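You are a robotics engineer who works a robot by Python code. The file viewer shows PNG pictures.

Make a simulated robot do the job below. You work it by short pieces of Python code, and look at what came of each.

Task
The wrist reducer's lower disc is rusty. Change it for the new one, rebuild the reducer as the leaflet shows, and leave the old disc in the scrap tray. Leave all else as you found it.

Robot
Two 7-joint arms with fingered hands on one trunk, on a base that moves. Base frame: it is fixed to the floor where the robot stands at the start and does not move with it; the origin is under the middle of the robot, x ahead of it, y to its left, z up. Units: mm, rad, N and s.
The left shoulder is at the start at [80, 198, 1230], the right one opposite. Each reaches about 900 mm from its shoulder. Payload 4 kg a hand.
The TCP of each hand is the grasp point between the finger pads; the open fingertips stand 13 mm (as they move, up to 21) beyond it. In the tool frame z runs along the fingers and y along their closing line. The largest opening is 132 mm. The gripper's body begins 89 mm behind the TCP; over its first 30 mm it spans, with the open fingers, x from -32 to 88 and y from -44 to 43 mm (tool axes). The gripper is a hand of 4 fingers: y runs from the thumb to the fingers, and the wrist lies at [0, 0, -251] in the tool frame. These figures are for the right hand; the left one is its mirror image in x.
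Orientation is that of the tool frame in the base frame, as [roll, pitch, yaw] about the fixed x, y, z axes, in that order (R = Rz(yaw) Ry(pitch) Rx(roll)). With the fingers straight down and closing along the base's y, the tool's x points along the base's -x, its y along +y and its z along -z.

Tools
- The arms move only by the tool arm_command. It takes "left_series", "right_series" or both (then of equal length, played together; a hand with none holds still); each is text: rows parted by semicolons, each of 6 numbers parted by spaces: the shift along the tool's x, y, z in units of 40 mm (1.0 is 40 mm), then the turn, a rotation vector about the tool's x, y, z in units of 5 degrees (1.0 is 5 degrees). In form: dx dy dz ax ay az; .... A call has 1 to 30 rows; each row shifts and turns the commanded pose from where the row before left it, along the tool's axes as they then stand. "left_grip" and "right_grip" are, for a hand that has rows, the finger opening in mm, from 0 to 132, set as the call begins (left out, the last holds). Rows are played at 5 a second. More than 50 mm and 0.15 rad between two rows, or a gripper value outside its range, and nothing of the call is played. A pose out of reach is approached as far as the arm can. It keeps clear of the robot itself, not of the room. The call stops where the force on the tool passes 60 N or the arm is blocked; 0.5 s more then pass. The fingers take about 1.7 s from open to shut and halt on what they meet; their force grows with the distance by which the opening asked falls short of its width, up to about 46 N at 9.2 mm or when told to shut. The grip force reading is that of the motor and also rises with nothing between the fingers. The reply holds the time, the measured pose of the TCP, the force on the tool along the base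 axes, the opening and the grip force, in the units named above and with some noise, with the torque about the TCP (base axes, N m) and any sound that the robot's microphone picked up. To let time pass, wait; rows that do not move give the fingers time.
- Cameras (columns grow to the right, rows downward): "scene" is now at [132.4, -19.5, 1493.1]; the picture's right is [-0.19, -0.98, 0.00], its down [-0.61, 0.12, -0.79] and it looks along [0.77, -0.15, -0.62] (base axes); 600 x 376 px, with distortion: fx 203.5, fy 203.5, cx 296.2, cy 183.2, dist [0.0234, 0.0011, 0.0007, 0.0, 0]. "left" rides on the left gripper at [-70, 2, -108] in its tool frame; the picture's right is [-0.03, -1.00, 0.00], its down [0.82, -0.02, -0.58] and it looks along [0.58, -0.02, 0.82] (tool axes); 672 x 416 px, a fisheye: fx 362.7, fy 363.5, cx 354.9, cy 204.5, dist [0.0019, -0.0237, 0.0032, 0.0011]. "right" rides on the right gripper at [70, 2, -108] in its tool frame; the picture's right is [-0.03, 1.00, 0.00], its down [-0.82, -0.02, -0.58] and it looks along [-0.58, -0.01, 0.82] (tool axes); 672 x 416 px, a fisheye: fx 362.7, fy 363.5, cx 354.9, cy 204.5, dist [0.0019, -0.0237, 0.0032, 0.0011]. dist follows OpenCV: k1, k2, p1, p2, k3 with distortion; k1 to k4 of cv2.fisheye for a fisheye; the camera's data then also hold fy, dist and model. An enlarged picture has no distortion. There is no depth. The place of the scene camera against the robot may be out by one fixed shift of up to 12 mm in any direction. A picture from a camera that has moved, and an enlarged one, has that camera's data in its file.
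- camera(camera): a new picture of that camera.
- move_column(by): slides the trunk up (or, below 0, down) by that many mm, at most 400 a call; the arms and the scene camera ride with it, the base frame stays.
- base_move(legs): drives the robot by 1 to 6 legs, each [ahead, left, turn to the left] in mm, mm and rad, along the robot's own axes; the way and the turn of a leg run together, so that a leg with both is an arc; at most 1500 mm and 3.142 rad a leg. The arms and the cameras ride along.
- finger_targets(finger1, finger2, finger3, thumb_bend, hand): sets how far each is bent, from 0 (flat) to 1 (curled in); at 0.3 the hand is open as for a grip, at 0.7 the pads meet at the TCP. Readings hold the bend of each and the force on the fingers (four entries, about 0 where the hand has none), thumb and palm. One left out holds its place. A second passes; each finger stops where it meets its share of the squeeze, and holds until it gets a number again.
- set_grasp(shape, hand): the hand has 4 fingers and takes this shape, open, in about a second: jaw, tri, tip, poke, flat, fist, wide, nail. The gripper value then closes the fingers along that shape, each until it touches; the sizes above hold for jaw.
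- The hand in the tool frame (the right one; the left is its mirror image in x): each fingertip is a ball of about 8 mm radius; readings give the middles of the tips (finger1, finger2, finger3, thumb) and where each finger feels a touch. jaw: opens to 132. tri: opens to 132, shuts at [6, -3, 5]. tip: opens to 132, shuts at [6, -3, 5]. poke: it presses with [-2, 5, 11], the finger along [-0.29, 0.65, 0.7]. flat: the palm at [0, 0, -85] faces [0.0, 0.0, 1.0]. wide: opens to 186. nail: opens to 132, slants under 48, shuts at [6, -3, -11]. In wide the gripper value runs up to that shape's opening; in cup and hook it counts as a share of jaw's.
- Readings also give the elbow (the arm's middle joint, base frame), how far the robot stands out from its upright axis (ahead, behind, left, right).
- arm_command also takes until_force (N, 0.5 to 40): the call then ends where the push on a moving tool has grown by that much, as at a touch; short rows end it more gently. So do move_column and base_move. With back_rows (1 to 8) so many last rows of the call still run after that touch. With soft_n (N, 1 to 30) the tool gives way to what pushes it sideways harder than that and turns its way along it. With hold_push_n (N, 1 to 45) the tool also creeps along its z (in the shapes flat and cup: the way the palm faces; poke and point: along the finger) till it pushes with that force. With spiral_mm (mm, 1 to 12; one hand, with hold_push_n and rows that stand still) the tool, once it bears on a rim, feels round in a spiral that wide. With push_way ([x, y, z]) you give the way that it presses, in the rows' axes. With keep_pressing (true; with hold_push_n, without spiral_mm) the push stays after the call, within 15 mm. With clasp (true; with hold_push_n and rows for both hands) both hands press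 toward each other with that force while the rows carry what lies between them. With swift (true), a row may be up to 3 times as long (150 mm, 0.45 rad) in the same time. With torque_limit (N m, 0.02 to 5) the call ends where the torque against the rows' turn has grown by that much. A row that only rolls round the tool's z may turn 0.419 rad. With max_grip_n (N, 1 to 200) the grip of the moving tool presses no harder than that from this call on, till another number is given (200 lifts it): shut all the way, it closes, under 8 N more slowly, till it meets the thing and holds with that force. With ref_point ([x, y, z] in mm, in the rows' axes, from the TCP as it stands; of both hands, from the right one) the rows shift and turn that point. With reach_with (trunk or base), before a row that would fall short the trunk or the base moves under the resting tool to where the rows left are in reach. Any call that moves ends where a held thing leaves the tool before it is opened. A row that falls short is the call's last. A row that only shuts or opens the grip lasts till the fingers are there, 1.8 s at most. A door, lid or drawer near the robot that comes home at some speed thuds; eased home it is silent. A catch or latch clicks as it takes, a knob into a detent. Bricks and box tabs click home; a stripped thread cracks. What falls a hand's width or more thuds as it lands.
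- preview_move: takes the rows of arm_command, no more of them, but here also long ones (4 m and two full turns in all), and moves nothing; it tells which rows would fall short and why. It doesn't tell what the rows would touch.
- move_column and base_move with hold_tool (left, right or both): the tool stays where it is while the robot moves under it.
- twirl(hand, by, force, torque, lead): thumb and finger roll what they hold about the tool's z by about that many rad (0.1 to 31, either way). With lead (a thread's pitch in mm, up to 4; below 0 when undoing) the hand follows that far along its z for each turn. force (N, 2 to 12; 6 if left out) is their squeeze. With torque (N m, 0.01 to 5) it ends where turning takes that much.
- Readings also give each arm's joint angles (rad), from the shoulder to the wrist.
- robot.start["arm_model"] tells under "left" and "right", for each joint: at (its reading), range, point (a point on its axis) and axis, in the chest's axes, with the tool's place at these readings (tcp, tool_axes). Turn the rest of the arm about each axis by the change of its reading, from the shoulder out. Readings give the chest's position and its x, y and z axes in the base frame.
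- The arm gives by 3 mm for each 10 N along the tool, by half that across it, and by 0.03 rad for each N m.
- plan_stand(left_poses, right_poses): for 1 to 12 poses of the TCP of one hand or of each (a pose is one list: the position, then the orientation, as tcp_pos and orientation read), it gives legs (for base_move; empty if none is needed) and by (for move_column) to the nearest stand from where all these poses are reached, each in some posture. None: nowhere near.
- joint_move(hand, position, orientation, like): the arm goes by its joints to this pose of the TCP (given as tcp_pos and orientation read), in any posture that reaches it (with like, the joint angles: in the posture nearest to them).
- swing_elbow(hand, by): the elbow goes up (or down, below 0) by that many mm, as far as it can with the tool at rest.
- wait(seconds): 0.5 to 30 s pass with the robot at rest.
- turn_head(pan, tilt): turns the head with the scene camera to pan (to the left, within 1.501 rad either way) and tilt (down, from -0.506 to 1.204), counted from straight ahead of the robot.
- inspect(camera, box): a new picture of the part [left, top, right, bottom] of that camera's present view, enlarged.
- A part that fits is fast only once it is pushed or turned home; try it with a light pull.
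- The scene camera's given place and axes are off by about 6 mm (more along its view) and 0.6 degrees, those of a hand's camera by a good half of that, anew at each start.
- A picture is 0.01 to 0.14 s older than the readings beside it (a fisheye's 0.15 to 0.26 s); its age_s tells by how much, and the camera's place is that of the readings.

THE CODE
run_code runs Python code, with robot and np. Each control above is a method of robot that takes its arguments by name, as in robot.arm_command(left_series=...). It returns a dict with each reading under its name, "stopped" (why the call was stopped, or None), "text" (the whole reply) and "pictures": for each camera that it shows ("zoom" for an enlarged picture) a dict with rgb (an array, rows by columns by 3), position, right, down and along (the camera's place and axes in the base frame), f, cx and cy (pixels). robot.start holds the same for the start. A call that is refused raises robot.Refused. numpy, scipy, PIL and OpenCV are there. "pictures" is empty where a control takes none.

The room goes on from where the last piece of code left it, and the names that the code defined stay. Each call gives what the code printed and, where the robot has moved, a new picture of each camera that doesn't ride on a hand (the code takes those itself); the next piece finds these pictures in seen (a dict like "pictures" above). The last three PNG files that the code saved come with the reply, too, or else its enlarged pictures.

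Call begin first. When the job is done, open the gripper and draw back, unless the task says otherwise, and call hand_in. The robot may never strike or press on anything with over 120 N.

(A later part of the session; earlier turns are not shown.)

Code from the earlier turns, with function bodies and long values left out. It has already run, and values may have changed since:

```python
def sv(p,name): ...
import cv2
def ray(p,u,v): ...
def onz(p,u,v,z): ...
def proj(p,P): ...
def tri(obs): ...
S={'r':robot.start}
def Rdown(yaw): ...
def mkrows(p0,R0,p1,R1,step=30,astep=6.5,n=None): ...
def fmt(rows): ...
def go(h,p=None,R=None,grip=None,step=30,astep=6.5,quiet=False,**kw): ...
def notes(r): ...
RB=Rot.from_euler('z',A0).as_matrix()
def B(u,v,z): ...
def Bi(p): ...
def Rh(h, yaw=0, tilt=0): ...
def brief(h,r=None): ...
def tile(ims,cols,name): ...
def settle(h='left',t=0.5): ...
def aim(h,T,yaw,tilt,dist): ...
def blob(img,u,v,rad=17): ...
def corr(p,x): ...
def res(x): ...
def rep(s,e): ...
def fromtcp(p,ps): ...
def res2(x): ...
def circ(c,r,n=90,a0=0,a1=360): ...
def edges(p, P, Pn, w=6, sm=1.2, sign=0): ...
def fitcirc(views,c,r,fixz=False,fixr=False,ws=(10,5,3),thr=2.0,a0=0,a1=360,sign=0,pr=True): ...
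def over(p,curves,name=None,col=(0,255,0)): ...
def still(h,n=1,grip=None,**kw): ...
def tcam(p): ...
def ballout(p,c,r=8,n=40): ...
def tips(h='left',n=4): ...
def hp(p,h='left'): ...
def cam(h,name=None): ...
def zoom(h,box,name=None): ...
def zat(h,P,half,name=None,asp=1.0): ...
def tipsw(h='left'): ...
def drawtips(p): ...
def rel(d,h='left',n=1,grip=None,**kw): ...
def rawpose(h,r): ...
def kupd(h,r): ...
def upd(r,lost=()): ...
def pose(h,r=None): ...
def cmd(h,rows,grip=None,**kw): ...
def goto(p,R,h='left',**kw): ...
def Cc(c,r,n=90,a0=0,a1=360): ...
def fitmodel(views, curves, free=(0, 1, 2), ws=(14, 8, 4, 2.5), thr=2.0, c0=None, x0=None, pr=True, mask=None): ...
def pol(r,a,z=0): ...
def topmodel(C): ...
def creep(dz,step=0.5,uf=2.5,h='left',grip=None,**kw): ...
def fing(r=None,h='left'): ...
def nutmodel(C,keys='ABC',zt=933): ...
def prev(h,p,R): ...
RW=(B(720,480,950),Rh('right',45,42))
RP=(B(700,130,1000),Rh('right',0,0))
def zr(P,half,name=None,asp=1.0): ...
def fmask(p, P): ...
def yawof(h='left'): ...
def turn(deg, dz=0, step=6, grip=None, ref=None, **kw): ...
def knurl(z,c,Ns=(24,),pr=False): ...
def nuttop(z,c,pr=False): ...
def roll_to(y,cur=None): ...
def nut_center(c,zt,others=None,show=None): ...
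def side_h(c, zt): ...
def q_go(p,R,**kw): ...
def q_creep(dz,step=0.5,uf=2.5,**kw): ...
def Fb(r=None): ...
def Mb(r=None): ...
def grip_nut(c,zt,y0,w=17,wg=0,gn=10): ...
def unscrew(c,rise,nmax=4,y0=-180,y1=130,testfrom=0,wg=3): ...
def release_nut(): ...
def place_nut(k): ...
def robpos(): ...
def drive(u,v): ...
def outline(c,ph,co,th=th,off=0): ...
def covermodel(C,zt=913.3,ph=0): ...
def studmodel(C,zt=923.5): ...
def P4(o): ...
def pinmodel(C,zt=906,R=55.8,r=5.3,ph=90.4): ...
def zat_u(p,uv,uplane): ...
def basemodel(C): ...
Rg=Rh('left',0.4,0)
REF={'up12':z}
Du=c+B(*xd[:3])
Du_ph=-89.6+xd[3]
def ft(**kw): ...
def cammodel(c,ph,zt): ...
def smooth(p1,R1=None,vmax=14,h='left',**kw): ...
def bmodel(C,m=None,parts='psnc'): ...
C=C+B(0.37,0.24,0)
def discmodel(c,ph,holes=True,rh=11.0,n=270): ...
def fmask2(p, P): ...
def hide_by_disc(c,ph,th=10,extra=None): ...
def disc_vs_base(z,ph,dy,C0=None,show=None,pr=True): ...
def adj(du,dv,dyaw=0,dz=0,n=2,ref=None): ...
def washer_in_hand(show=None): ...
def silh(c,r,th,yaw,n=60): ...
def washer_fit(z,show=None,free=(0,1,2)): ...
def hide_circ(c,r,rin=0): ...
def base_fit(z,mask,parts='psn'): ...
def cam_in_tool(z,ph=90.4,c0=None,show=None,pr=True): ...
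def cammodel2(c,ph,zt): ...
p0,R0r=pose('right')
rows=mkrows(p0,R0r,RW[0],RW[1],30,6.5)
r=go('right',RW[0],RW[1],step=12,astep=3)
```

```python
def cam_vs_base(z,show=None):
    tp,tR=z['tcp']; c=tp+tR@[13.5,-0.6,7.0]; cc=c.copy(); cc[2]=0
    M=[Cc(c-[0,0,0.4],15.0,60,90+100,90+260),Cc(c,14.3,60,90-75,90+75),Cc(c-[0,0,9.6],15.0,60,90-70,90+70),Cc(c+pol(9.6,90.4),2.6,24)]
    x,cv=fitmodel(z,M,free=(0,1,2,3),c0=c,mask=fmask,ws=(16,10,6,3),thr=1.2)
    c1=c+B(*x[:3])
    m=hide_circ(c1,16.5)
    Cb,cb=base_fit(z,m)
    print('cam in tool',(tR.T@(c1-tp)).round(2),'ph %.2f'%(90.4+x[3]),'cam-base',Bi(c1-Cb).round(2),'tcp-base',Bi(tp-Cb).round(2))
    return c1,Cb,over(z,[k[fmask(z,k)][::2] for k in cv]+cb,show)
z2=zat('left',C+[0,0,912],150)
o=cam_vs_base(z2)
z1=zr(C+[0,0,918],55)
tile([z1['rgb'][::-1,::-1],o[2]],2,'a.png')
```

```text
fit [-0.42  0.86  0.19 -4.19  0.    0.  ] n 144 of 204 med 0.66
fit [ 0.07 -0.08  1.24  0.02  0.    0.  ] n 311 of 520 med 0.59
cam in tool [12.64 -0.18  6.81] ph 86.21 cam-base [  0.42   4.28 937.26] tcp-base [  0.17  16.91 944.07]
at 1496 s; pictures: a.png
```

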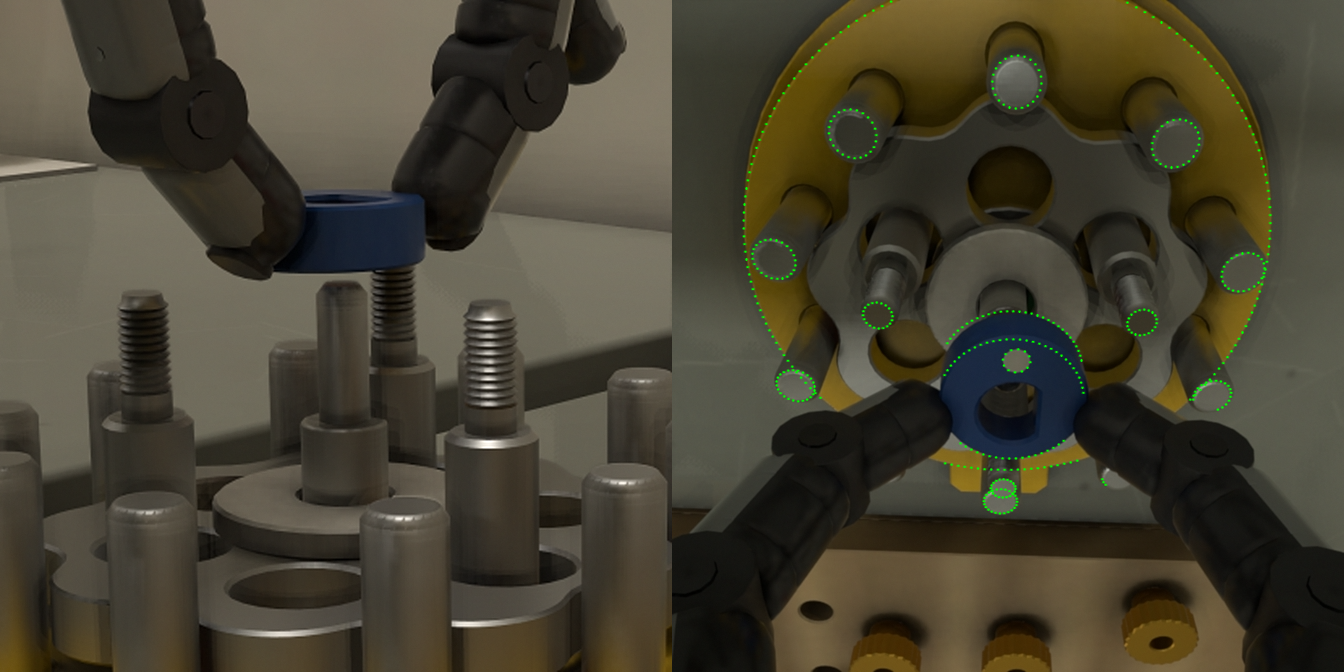

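```python
def rectify(p,c,half,n=600):
    g=(np.arange(n)-n/2+.5)/n*2*half; U,V=np.meshgrid(g,-g)
    P=c+(np.stack([U,V,0*U],-1).reshape(-1,3))@RB.T
    uv=proj(p,P).reshape(n,n,2).astype(np.float32)
    im=cv2.remap(np.ascontiguousarray(p['rgb']),uv[...,0],uv[...,1],cv2.INTER_CUBIC)
    return im
def gridon(im,half,step=5):
    im=im.copy(); n=im.shape[0]
    for k in np.arange(-int(half//step)*step,half,step):
        q=int(round(n/2+k/half*n/2)); col=(255,255,0) if k==0 else (120,120,120)
        im[q,::3]=col; im[::3,q]=col
    return im
def bright(im,g=0.6): return (255*(im/255.)**g).astype(np.uint8)
zc=zat('left',o[0],62)
tp,tR=zc['tcp']; c=tp+tR@[12.64,-0.18,6.81]
im=gridon(bright(rectify(zc,c,20,672)),20)
tile([bright(zc['rgb']),im],2,'a.png')
```

```text
at 1496 s; pictures: a.png
```

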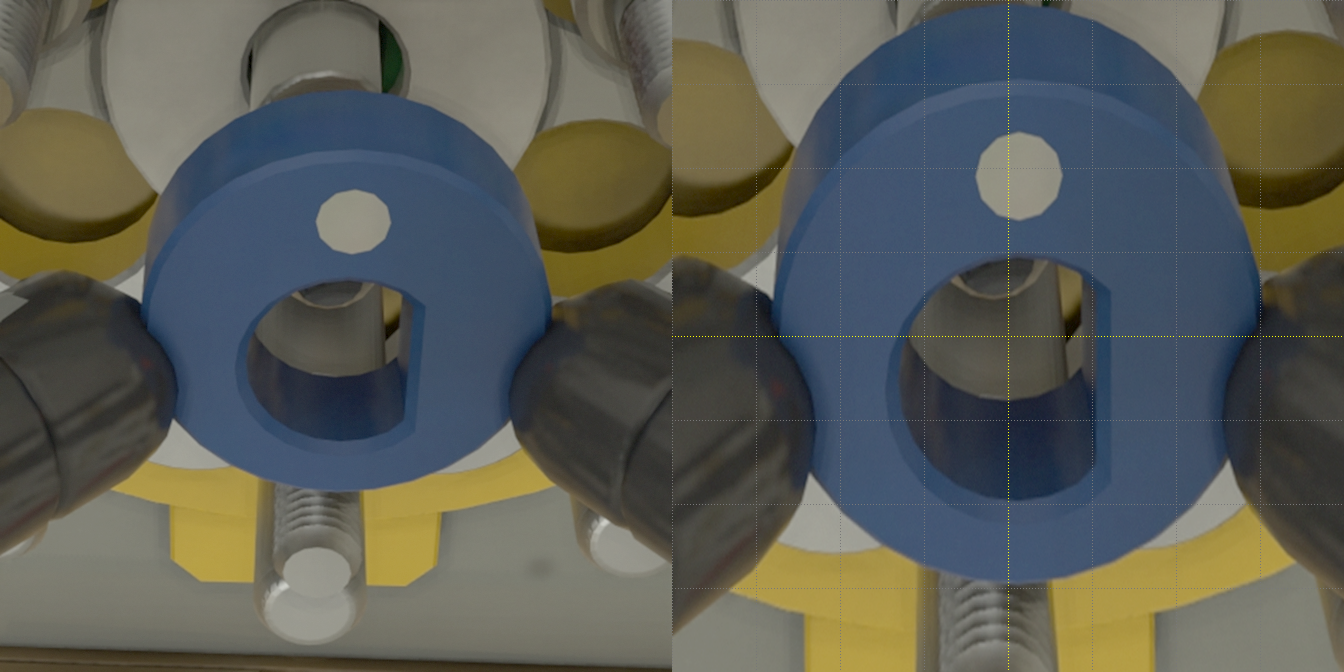

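```python
adj(-0.4,0,0)
r=creep(-21,0.7,2.0); settle(); brief('left'); fing()
def camviews():
    tp,tR=pose('left')
    zc=zat('left',tp+tR@[13,0,7],70); z1=zr(tp+tR@[16,0,14],30)
    tp,tR=zc['tcp']; c=tp+tR@[12.64,-0.18,6.81]
    im=gridon(bright(rectify(zc,c,20,672)),20)
    tile([bright(z1['rgb'][::-1,::-1]),im],2,'a.png'); return zc,z1
zc,z1=camviews()
```

```text
left uvz [858.66  649.835 923.588] yaw -89.7 z [-0.    -0.001 -1.   ] F [-0.213  0.57  -0.8  ] M [-0.016 -0.023  0.02 ] w 189.1 gf 5.9 stop None
    ['stops so far: 1']
left uvz [858.66  649.835 923.588] yaw -89.7 z [-0.    -0.001 -1.   ] F [ 0.021  0.412 -0.8  ] M [ 0.035 -0.024  0.   ] w 189.1 gf 6.2 stop None
    ['stops so far: 1']
  tips [[-17.4, 105.5, -14.5], [18.1, 18.8, 7.1], [17.7, -20.8, 6.7], [-18.2, -99.9, -9.7]] ff [0.1, 5.6, 5.6, 0.2, 0.0, 0.1] ['left_touch: [-, [16.4, 12.5, 6.8], [16.4, -16.1, 6.9], -]']
at 1505 s; pictures: scene, a.png
```

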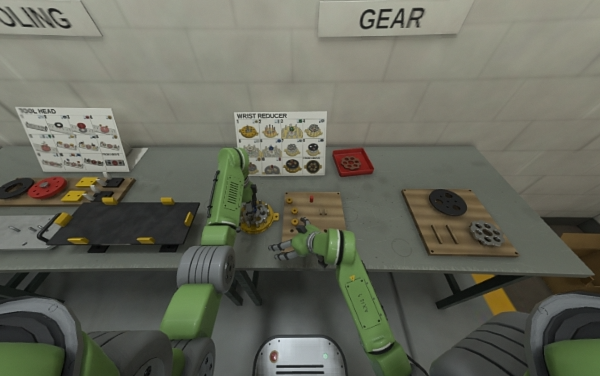

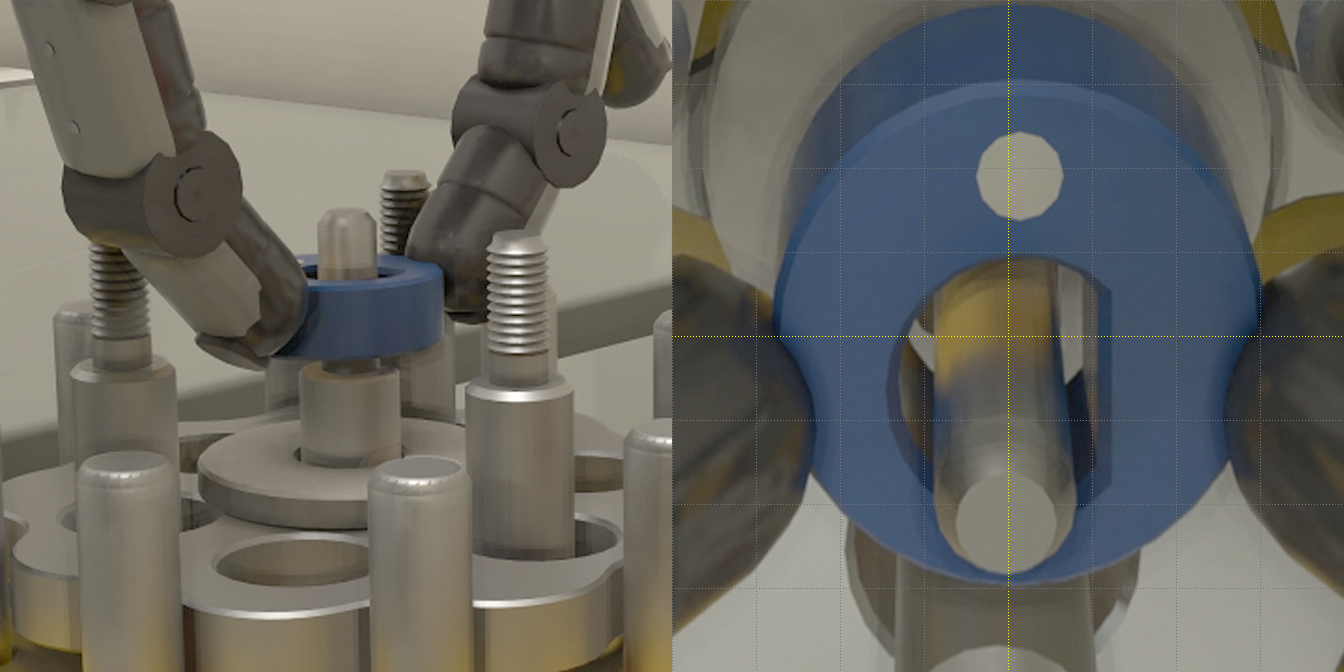

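```python
adj(-1.1,-0.7,0)
r=creep(-4.5,0.3,2.0); settle(); brief('left'); fing()
zc,z1=camviews()
```

```text
left uvz [857.313 649.363 919.05 ] yaw -89.8 z [-0.    -0.001 -1.   ] F [1.001 0.094 0.7  ] M [-0.006 -0.022 -0.02 ] w 189.1 gf 5.7 stop None
    ['stops so far: 1']
left uvz [857.313 649.363 919.05 ] yaw -89.8 z [-0.    -0.001 -1.   ] F [ 1.329 -1.065  0.2  ] M [ 0.022 -0.006  0.02 ] w 189.1 gf 5.8 stop None
    ['stops so far: 1']
  tips [[-17.4, 105.5, -14.5], [18.1, 18.8, 7.1], [17.7, -20.8, 6.7], [-18.2, -99.9, -9.7]] ff [0.0, 5.4, 6.4, 0.0, 0.1, 0.0] ['left_touch: [-, [17.0, 12.8, 6.9], [17.2, -15.8, 7.0], -]']
at 1510 s; pictures: scene, a.png
```

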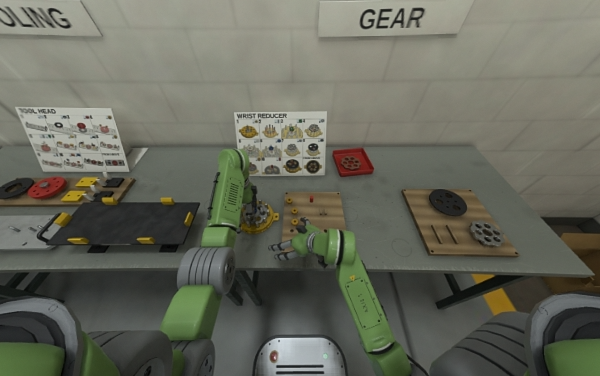

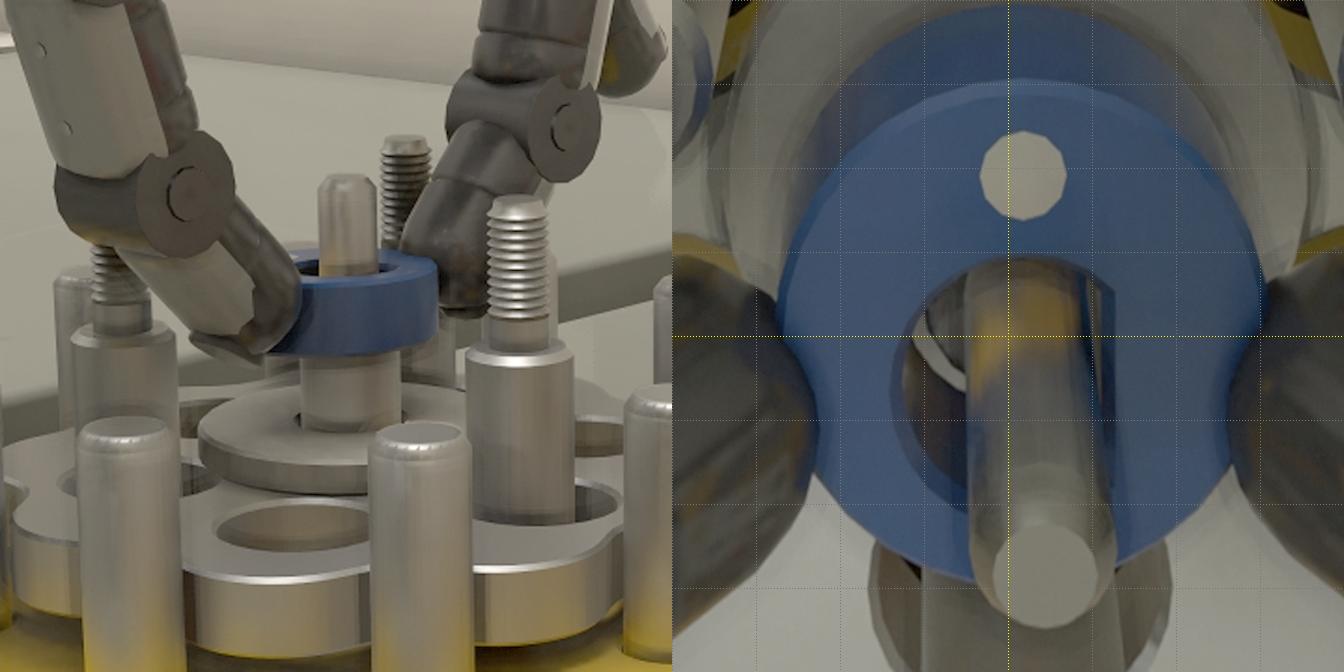

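```python
adj(0.5,-0.2,0)
print(Fb())
for i in range(6):
    r=q_creep(-2,0.4,2.5); settle(); f=np.mean([Fb(settle()) for k in range(2)],0)
    print(Bi(pose('left')[0]).round(2),f.round(2),S['r']['left_finger forces'],bool(r['stopped']))
    if r['stopped'] or f[2]>2: break
zc,z1=camviews()
```

```text
[-0.098 -0.019  0.3  ]
[857.7  648.86 916.69] [ 0.18  0.14 -0.25] [0.0, 5.6, 6.1, 0.0, 0.0, 0.0] False
[857.86 648.97 914.9 ] [ 0.68 -0.33  0.  ] [0.1, 5.8, 5.7, 0.1, 0.0, 0.1] False
[857.97 648.72 912.77] [ 0.19 -0.17 -0.8 ] [0.0, 5.7, 5.7, 0.0, 0.0, 0.1] False
[857.95 648.77 910.91] [-0.37  0.08 -0.65] [0.0, 6.0, 5.9, 0.0, 0.0, 0.0] False
[857.78 648.78 909.13] [ 0.03 -0.66  0.2 ] [0.0, 5.7, 5.7, 0.0, 0.0, 0.1] False
[857.56 648.97 907.3 ] [1.73 0.29 1.35] [0.0, 4.9, 8.6, 0.1, 0.2, 0.0] False
at 1528 s; pictures: scene, a.png
```

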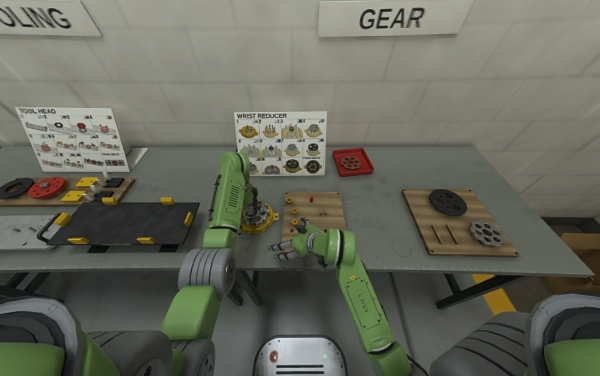

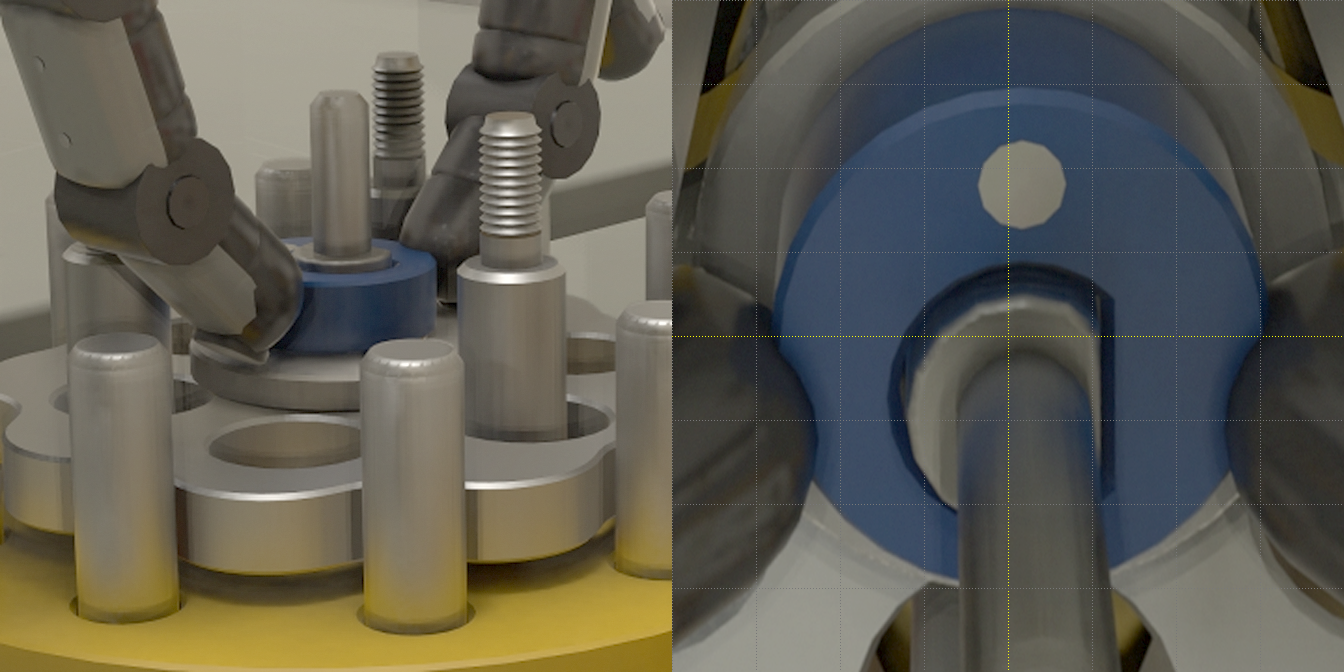

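```python
q_creep(-0.6,0.3,2.5); settle(); print(Fb()); fing()
for b in (0.625,0.61,0.595):
    ft(finger2=b,finger3=b); print(b,Fb()); fing()
r=creep(8,0.5,3.0); fing()
if not r['stopped']:
    ft(finger2=0.58,finger3=0.58)
    creep(36,3,4.0)
settle()
z1=zr(C+[0,0,897],40); z2=zat('left',C+[0,0,898],90)
x,cv=fitmodel(z2,cammodel(C+pol(2.9,90.4),90.4,900.5),free=(0,1,2,3),c0=C+pol(2.9,90.4,900.5),mask=fmask,ws=(12,6,4))
tile([bright(z1['rgb'][::-1,::-1]),bright(z2['rgb'])],2,'a.png')
```

```text
[1.824 0.051 1.5  ]
  tips [[-17.4, 105.5, -14.5], [17.5, 19.0, 6.0], [17.9, -20.4, 7.0], [-18.2, -99.9, -9.7]] ff [0.0, 5.3, 8.4, 0.0, 0.1, 0.0] ['left_touch: [-, [17.5, 13.6, 6.5], [16.7, -17.0, 8.9], -]']
0.625 [0.455 0.802 0.2  ]
  tips [[-17.4, 105.5, -14.5], [17.6, 21.2, 5.6], [18.1, -23.7, 3.5], [-18.2, -99.9, -9.7]] ff [0.0, 0.2, 0.1, 0.0, 0.1, 0.1] []
0.61 [-0.294 -0.058  0.   ]
  tips [[-17.4, 105.5, -14.5], [17.7, 23.6, 5.0], [18.2, -23.0, 4.8], [-18.2, -99.9, -9.7]] ff [0.0, 0.0, 0.1, 0.0, 0.0, 0.0] []
0.595 [ 0.1    0.529 -0.1  ]
  tips [[-17.4, 105.5, -14.5], [18.3, 25.7, 5.0], [18.0, -26.0, 4.8], [-18.2, -99.9, -9.7]] ff [0.0, 0.1, 0.0, 0.0, 0.0, 0.1] []
left uvz [857.738 648.865 914.646] yaw -89.8 z [ 0.    -0.001 -1.   ] F [ 0.115 -0.589 -0.1  ] M [-0.018 -0.014  0.02 ] w 189.3 gf 0.0 stop None
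    ['stops so far: 1']
  tips [[-17.4, 105.5, -14.5], [18.3, 25.7, 5.0], [18.0, -26.0, 4.8], [-18.2, -99.9, -9.7]] ff [0.0, 0.0, 0.1, 0.0, 0.0, 0.0] []
left uvz [857.615 649.212 950.191] yaw -89.8 z [ 0.    -0.001 -1.   ] F [ 0.117 -0.079 -0.3  ] M [ 0.028  0.016 -0.01 ] w 189.3 gf 0.1 stop None
    ['stops so far: 1']
fit [ 0.37  0.18  1.73 -0.08  0.    0.  ] n 112 of 114 med 0.36
at 1541 s; pictures: scene, a.png
```

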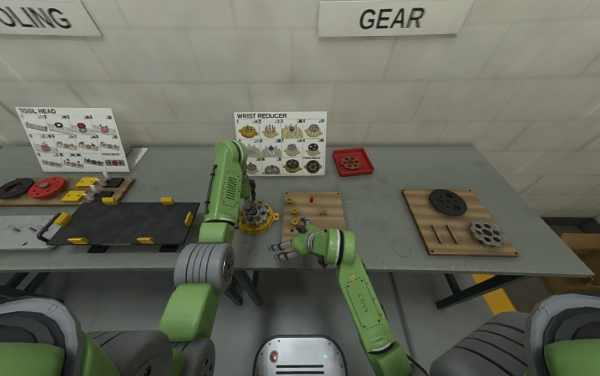

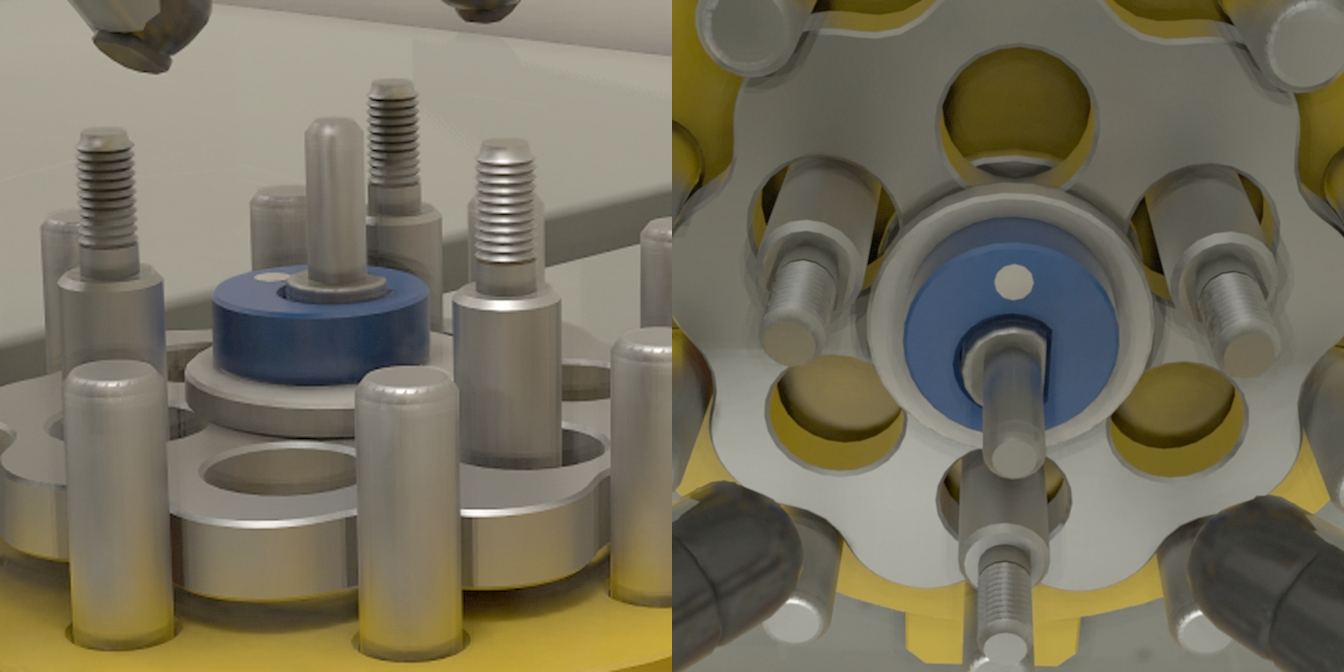

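```python
p,R=pose('left'); goto(p+[0,0,45],R)
r=go('right',RP[0],RP[1],step=14,astep=3.5)
upd(robot.set_grasp(shape='jaw',hand='left')); still('left',3,104,max_grip_n=15)
goto(B(765,548,990),Rg)
fing()
drive(297,-330)
```

```text
left uvz [857.283 649.132 995.338] yaw -89.8 z [ 0.001 -0.001 -1.   ] F [-0.314  0.041 -0.1  ] M [ 0.006 -0.029 -0.01 ] w 189.3 gf 0.0 stop None
    ['stops so far: 1']
right uvz [701.991 136.762 998.405] yaw 1.0 z [ 0.011  0.001 -1.   ] F [-0.292  0.452 -0.1  ] M [-0.035  0.024  0.01 ] w 131.8 gf 0.0 stop None
    ['right hand out of reach, approached as far as the arm can: row 26 (row 26: joint 3, 6 at its end (1 is at the shoulder); short by 7.0 mm and 0.017 rad)', 'stops so far: 1']
left uvz [764.733 548.294 989.73 ] yaw 0.7 z [ 0.002 -0.002 -1.   ] F [ 0.194 -0.472 -0.3  ] M [-0.02  -0.004  0.02 ] w 103.2 gf 0.1 stop None
    ['stops so far: 1']
  tips [[-18.3, 60.2, 4.6], [17.3, 59.9, 5.0], [17.5, -59.5, 5.3], [-18.1, -59.9, 5.3]] ff [0.0, 0.0, 0.1, 0.0, 0.0, 0.0] []
robot [ 294.867 -338.325   -0.009] None
left uvz [ 769.374 -249.129  989.15 ] yaw -0.1 z [ 0.001  0.    -1.   ] F [-0.218 -0.45   0.   ] M [0.018 0.014 0.03 ] w 103.2 gf 0.0 stop None
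    ['stops so far: 1']
at 1560 s; pictures: scene
```

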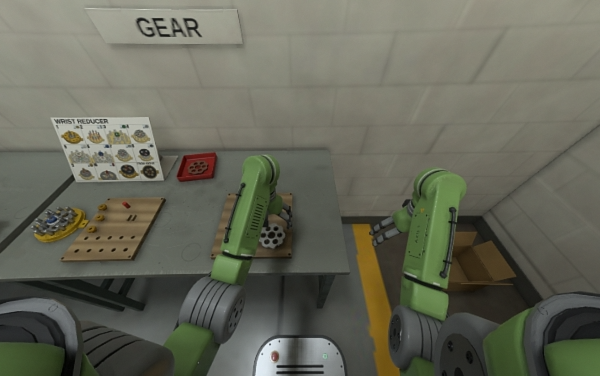

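```python
print(Bi(Du),Du_ph)
Dc=Du.copy(); Dc[2]=0
goto(Dc+B(0,2.9,925),Rg)
z=zat('left',Dc+[0,0,890.6],200)
x,cv=fitmodel(z,discmodel(Dc+[0,0,890.6],Du_ph),free=(0,1,2,3),c0=Dc+[0,0,890.6],mask=fmask,ws=(20,12,6,4,3),thr=1.2)
over(z,[k[fmask(z,k)][::2] for k in cv],'a.png')
```

```text
[ 770.689 -239.706  892.319] -89.77507707972804
left uvz [ 770.894 -236.066  924.331] yaw 0.3 z [-0.001  0.    -1.   ] F [-0.055  0.804 -0.7  ] M [ 0.002 -0.01  -0.04 ] w 103.2 gf 0.1 stop None
    ['stops so far: 1']
fit [ 0.37 -0.94 -0.94 -0.12  0.    0.  ] n 550 of 570 med 0.88
at 1561 s; pictures: scene, a.png
```

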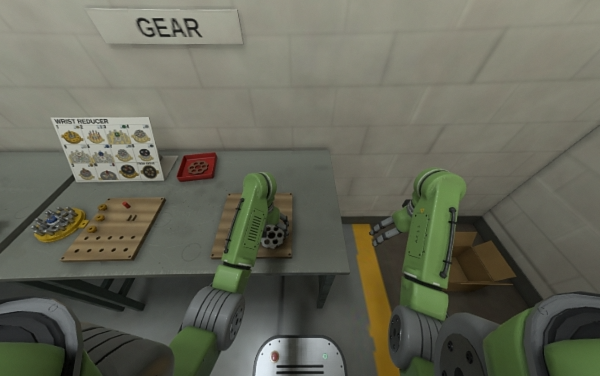

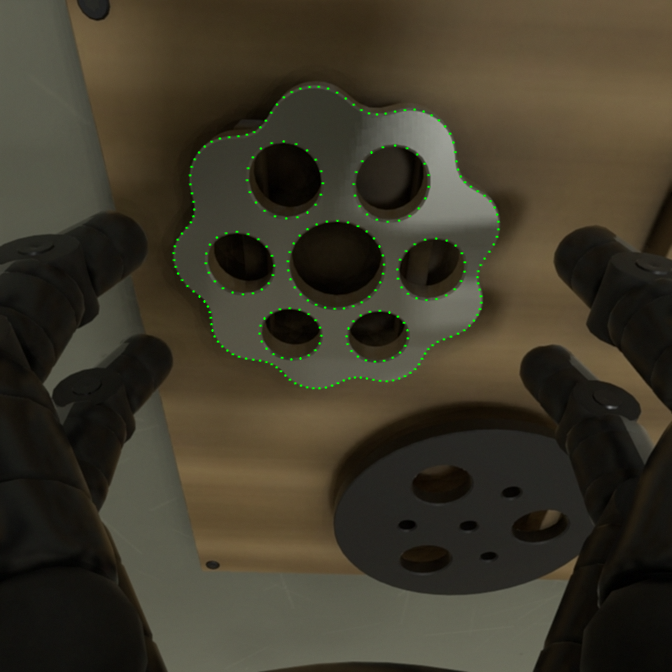

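```python
D1=Dc+B(x[0],x[1],0); ph1=Du_ph+x[3]
Rg1=Rh('left',ph1+90,0)
goto(D1+pol(-2.9,ph1,908),Rg1)
z=zat('left',D1+[0,0,890],200)
x,cv=fitmodel(z,discmodel(D1+[0,0,890.2],ph1),free=(0,1,2,3),c0=D1+[0,0,890.2],mask=fmask,ws=(12,6,4,3),thr=1.2)
tp,tR=z['tcp']; print('disc in tool',tR.T@(D1+B(*x[:3])+[0,0,890.2]-tp))
r=creep(-16,0.8,2.5); settle(); fing()
z=zat('left',D1+[0,0,890],200)
x,cv=fitmodel(z,discmodel(D1+[0,0,890.2],ph1),free=(0,1,2,3),c0=D1+[0,0,890.2],mask=fmask,ws=(12,6,4,3),thr=1.2)
tp,tR=z['tcp']; print('disc in tool',tR.T@(D1+B(*x[:3])+[0,0,890.2]-tp))
over(z,[k[fmask(z,k)][::2] for k in cv],'a.png')
```

```text
left uvz [ 771.21  -237.893  907.837] yaw 0.2 z [-0.001  0.    -1.   ] F [-0.175  0.373 -0.3  ] M [ 0.029  0.006 -0.02 ] w 103.2 gf 0.0 stop None
    ['stops so far: 1']
fit [0.55 1.14 0.39 0.34 0.   0.  ] n 532 of 570 med 0.84
disc in tool [ 0.405  1.623 17.247]
left uvz [ 771.19  -237.96   891.972] yaw 0.2 z [-0.001  0.    -1.   ] F [-0.39   0.433  1.   ] M [-0.002  0.01   0.04 ] w 103.2 gf 0.1 stop None
    ['stops so far: 1']
  tips [[-18.3, 60.2, 4.6], [17.3, 59.9, 5.0], [17.5, -59.5, 5.3], [-18.1, -59.9, 5.3]] ff [0.0, 0.0, 0.1, 0.1, 0.0, 0.0] []
fit [ 0.41  1.05 -0.89  0.31  0.    0.  ] n 505 of 570 med 0.70
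disc in tool [0.27  1.639 2.66 ]
at 1567 s; pictures: scene, a.png
```

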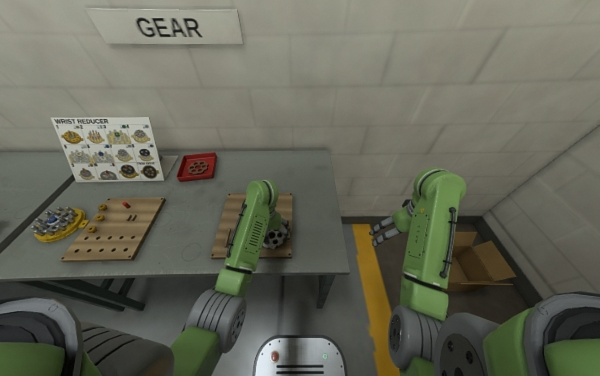

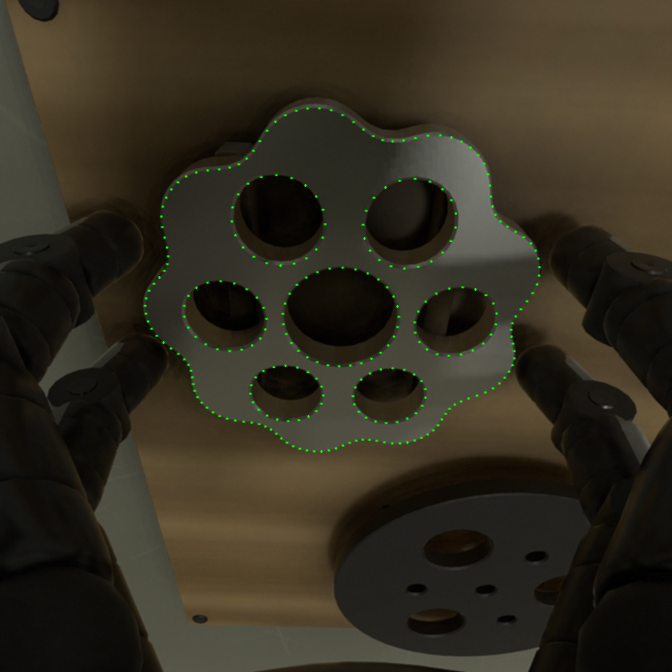

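```python
adj(0.3,1.2,0.2); q_creep(-1.2,0.4,2.5); settle(); print(Fb())
still('left',3,80,max_grip_n=15); settle(); brief('left'); fing()
q_creep(4,0.5,6); settle(); brief('left'); fing()
q_creep(16,1,6); settle(); brief('left'); fing()
z=zat('left',pose('left')[0],200); tp,tR=z['tcp']; c=tp+tR@[0,2.9,1.0]
x,cv=fitmodel(z,discmodel(c,-89.6),free=(0,1,2,3,4,5),c0=c,mask=fmask2,ws=(12,6,4,3),thr=1.2)
print('disc in tool',tR.T@(c+B(*x[:3])-tp))
over(z,[k[fmask2(z,k)][::2] for k in cv],'a.png')
```

```text
[ 0.175 -0.373 -0.1  ]
left uvz [ 771.761 -236.952  891.132] yaw 0.4 z [-0.001  0.    -1.   ] F [-0.747 -0.35   1.1  ] M [ 0.016  0.023 -0.03 ] w 88.0 gf 15.1 stop None
    ['stops so far: 1']
  tips [[-18.2, 50.8, 5.6], [17.2, 51.0, 6.1], [17.6, -51.6, 7.4], [-18.3, -51.6, 6.1]] ff [11.7, 11.6, 12.0, 0.0, 11.1, 0.0] ['left_touch: [[-17.4, 45.4, 6.1], [17.7, 44.6, 6.1], [17.2, -46.5, 6.7], [-16.9, -47.3, 4.5]]']
left uvz [ 771.818 -237.023  895.126] yaw 0.4 z [-0.001  0.    -1.   ] F [-0.256 -0.254 -4.   ] M [-0.002  0.01   0.01 ] w 88.1 gf 15.2 stop None
    ['stops so far: 1']
  tips [[-18.2, 50.8, 5.6], [17.2, 51.0, 6.1], [17.6, -51.6, 7.4], [-18.3, -51.6, 6.1]] ff [11.7, 11.7, 11.9, 0.1, 11.4, 0.0] ['left_touch: [[-17.0, 46.4, 5.8], [17.1, 45.1, 5.8], [17.0, -47.1, 6.8], [-17.5, -46.8, 3.8]]']
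left uvz [ 771.732 -237.328  911.317] yaw 0.3 z [-0.001  0.    -1.   ] F [-0.45   0.218 -3.7  ] M [-0.002  0.01   0.01 ] w 88.3 gf 15.3 stop None
    ['stops so far: 1']
  tips [[-18.2, 50.8, 5.6], [17.2, 51.0, 6.1], [17.6, -51.6, 7.4], [-18.3, -51.6, 6.1]] ff [12.0, 11.5, 12.2, 0.0, 11.1, 0.0] ['left_touch: [[-17.2, 46.2, 6.0], [17.7, 46.6, 6.0], [17.2, -47.2, 6.0], [-16.9, -47.2, 4.0]]']
fit [-0.42  0.31 -1.13  0.45  0.05 -0.37] n 446 of 570 med 0.56
disc in tool [-0.421  2.593  2.129]
at 1578 s; pictures: scene, a.png
```

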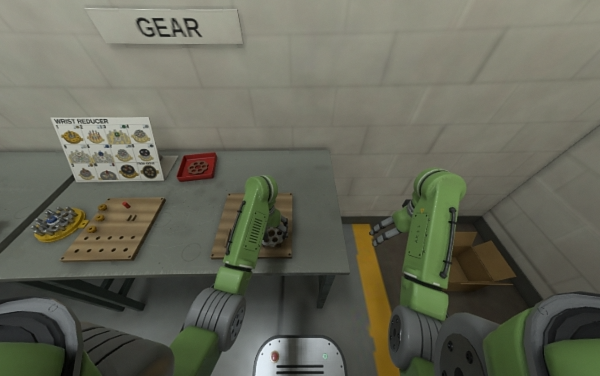

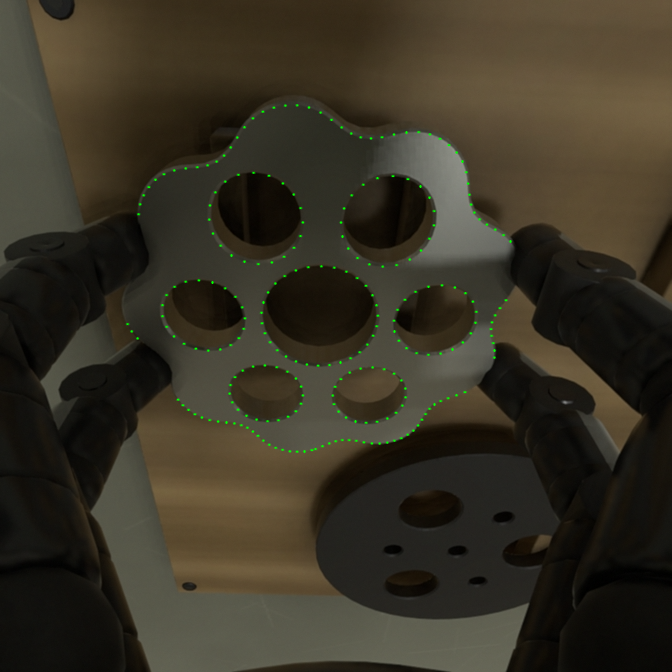

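```python
p,R=pose('left'); smooth(p+[0,0,75],R,vmax=10)
drive(297,445); fing()
smooth(C+B(0.4,5.6,975),Rg,vmax=12)
smooth(C+B(0.4,5.6,944),Rg,vmax=6); fing()
z=zat('left',C+[0,0,925],200)
o=disc_vs_base(z,-89.6,2.9,show='a.png')
```

```text
left uvz [ 771.871 -237.536  986.189] yaw 0.3 z [-0.001  0.    -1.   ] F [-1.12  -0.525 -2.8  ] M [0.01  0.002 0.01 ] w 88.1 gf 15.4 stop None
    ['stops so far: 1']
robot [290.608 446.225   0.001] None
left uvz [768.824 549.207 986.9  ] yaw 0.5 z [-0.001  0.003 -1.   ] F [-0.766 -0.252 -3.6  ] M [ 0.033 -0.014  0.   ] w 88.1 gf 14.5 stop None
    ['stops so far: 1']
  tips [[-18.2, 50.8, 5.6], [17.2, 51.0, 6.1], [17.6, -51.6, 7.4], [-17.4, -51.6, 4.8]] ff [12.2, 12.2, 12.7, 0.0, 11.8, 0.0] ['left_touch: [[-17.6, 45.5, 5.4], [18.4, 45.8, 5.8], [17.1, -47.1, 6.5], [-17.5, -46.9, 4.5]]']
left uvz [859.931 638.931 975.062] yaw 0.5 z [-0.001  0.002 -1.   ] F [ 0.22  0.96 -3.9 ] M [0.016 0.023 0.02 ] w 88.0 gf 15.2 stop None
    ['stops so far: 1']
left uvz [859.598 638.897 944.082] yaw 0.4 z [-0.     0.001 -1.   ] F [ 0.179  0.646 -3.2  ] M [ 0.026  0.025 -0.01 ] w 88.0 gf 14.8 stop None
    ['stops so far: 1']
  tips [[-18.2, 50.8, 5.6], [17.2, 51.0, 6.1], [17.6, -51.6, 7.4], [-19.0, -51.3, 6.5]] ff [12.6, 12.1, 13.1, 0.0, 11.3, 0.0] ['left_touch: [[-17.1, 46.4, 5.8], [17.6, 45.3, 6.0], [16.6, -46.9, 5.7], [-17.4, -47.4, 6.2]]']
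disc in tool [-0.24  2.5   2.64] yaw 0.53 tilt [ 0.12 -0.32] | base [-0.69  0.31 -0.61  0.01] | disc-base [  1.1    3.14 942.05] dyaw 0.52 | tcp-base [  1.32   5.64 944.69]
at 1594 s; pictures: scene, a.png
```

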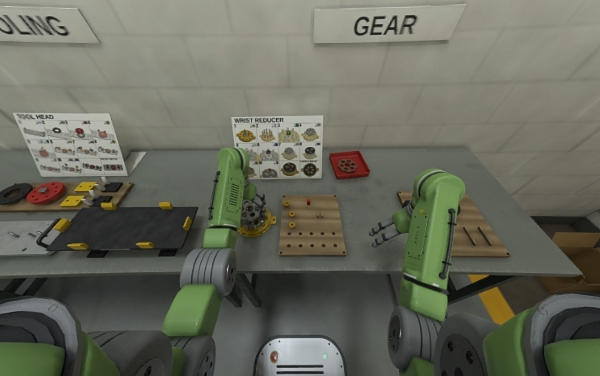

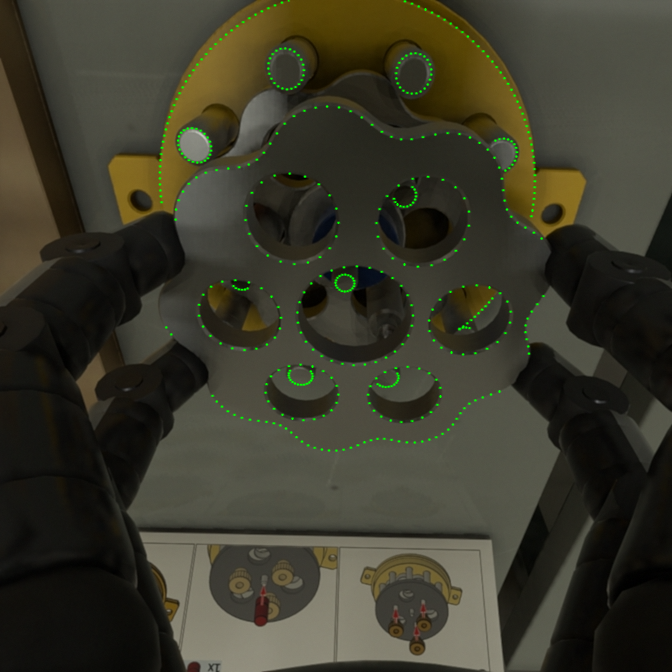

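```python
r=go('right',RW[0],RW[1],step=12,astep=3); settle()
for k in ('up40','up20','up12'):
    try: disc_vs_base(REF[k],-89.6,2.9)
    except Exception as e: print(k,e)
adj(-0.5,-0.3,-0.5,ref=[0,2.5,0])
r=creep(-24,0.8,3.0); settle(); brief('left')
z=zat('left',C+[0,0,910],200); o=disc_vs_base(z,-89.6,2.9)
z1=zr(C+[0,0,905],75)
tile([bright(z1['rgb'][::-1,::-1]),o['im']],2,'a.png')
```

```text
right uvz [719.951 480.263 949.828] yaw 45.1 z [ 0.473  0.472 -0.744] F [0.158 0.235 0.   ] M [0.008 0.012 0.   ] w 131.8 gf 0.2 stop None
    ['stops so far: 1']
disc in tool [1.2  3.43 2.23] yaw -0.21 tilt [0.12 0.01] | base [ 0.24 -0.23  0.84 -0.05] | disc-base [  0.84   3.19 937.47] dyaw -0.16 | tcp-base [ -0.39   6.62 939.7 ]
disc in tool [1.12 3.51 2.21] yaw -0.03 tilt [0.26 0.32] | base [-0.56 -0.57  0.34  0.01] | disc-base [  1.71   3.53 918.  ] dyaw -0.04 | tcp-base [  0.56   7.04 920.21]
disc in tool [1.02 3.71 1.94] yaw 0.02 tilt [0.26 0.52] | base [0.26 0.09 0.75 0.03] | disc-base [  0.74   2.51 909.85] dyaw -0.02 | tcp-base [ -0.31   6.21 911.79]
left uvz [859.269 638.533 920.204] yaw -0.0 z [-0.001  0.002 -1.   ] F [ 0.017 -0.608 -3.7  ] M [0.02  0.004 0.01 ] w 87.8 gf 14.6 stop None
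    ['stops so far: 1']
left uvz [859.269 638.533 920.204] yaw -0.0 z [-0.001  0.002 -1.   ] F [-0.433 -0.39  -3.7  ] M [0.029 0.006 0.   ] w 87.8 gf 14.9 stop None
    ['stops so far: 1']
disc in tool [-0.2   2.7   2.75] yaw 0.19 tilt [ 0.35 -0.23] | base [-0.61 -0.54  0.35  0.12] | disc-base [  0.71   3.44 917.09] dyaw 0.07 | tcp-base [  0.91   6.13 919.85]
at 1610 s; pictures: scene, a.png
```

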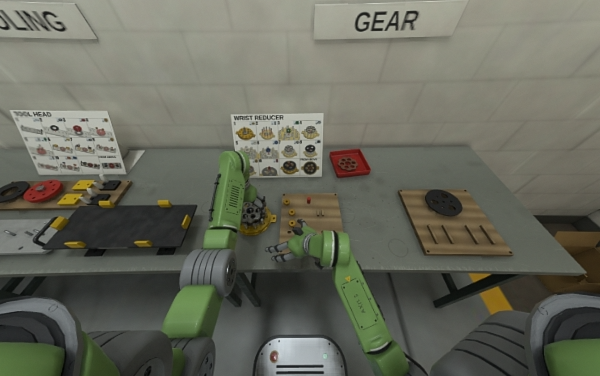

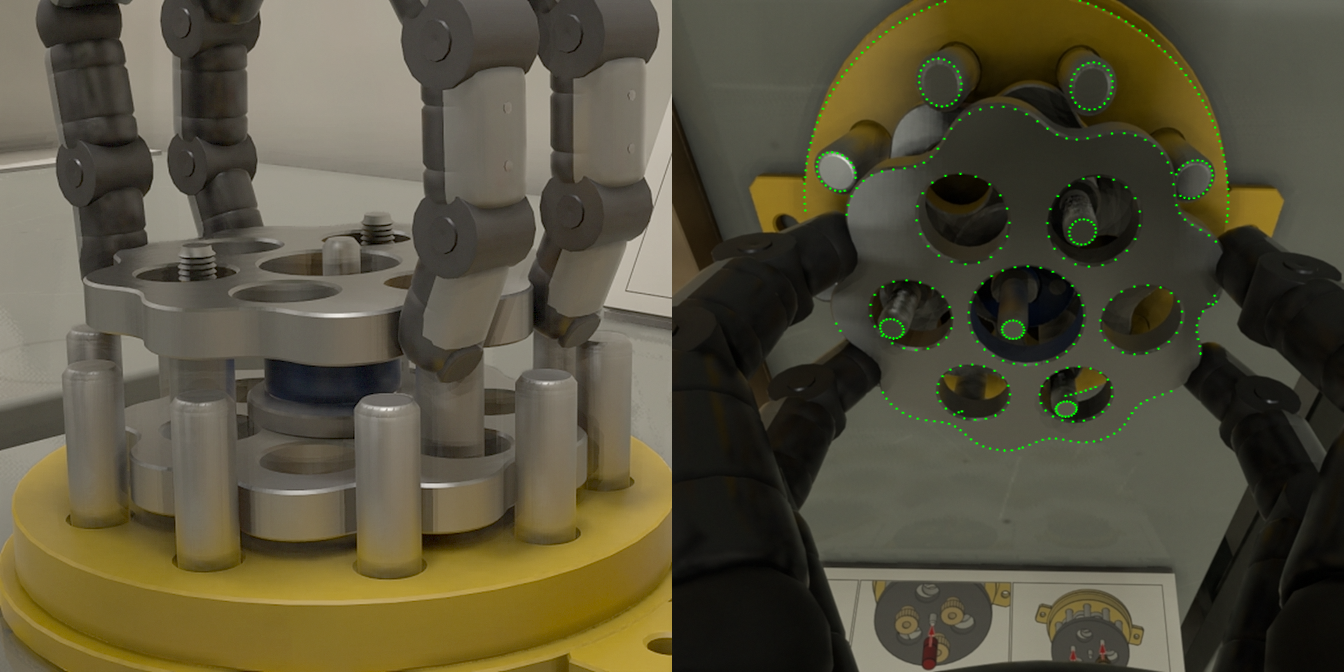

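```python
adj(0,-0.6,0)
for i in range(9):
    r=q_creep(-2.2,0.44,3.0); settle(); f=np.mean([Fb(settle()) for k in range(1)],0)
    print(Bi(pose('left')[0]).round(2),f.round(2),Mb().round(2),S['r']['left_finger forces'],bool(r['stopped']))
    if r['stopped'] or f[2]>-1 or np.hypot(*f[:2])>3: break
z=zat('left',C+[0,0,903],200); o=disc_vs_base(z,-89.6,2.9)
z1=zr(C+[0,0,900],75)
tile([bright(z1['rgb'][::-1,::-1]),o['im']],2,'a.png')
```

```text
[859.3  637.55 918.44] [-0.49 -0.1  -4.4 ] [ 0.02 -0.02  0.01] [12.5, 12.1, 13.4, 0.0, 11.8, 0.1] False
[859.51 637.62 916.21] [-0.1  -0.02 -4.4 ] [ 0.    0.   -0.03] [12.5, 12.0, 13.4, 0.0, 11.9, 0.0] False
[859.41 637.58 914.08] [ 0.49 -0.41 -3.6 ] [ 0.02  0.02 -0.01] [12.6, 12.0, 13.3, 0.0, 11.8, 0.1] False
[859.17 637.31 912.  ] [-0.65 -0.33 -3.1 ] [ 0.04 -0.02  0.  ] [12.6, 12.2, 13.5, 0.0, 11.8, 0.1] False
[859.03 637.22 910.26] [ 0.59 -0.39 -0.7 ] [ 0.   -0.07  0.  ] [12.6, 12.1, 13.7, 0.1, 11.6, 0.0] False
disc in tool [-0.32  2.62  2.32] yaw 0.33 tilt [ 0.45 -0.35] | base [-0.02 -0.74 -0.71  0.12] | disc-base [ -0.24   2.4  908.64] dyaw 0.22 | tcp-base [  0.08   5.02 910.97]
at 1623 s; pictures: scene, a.png
```

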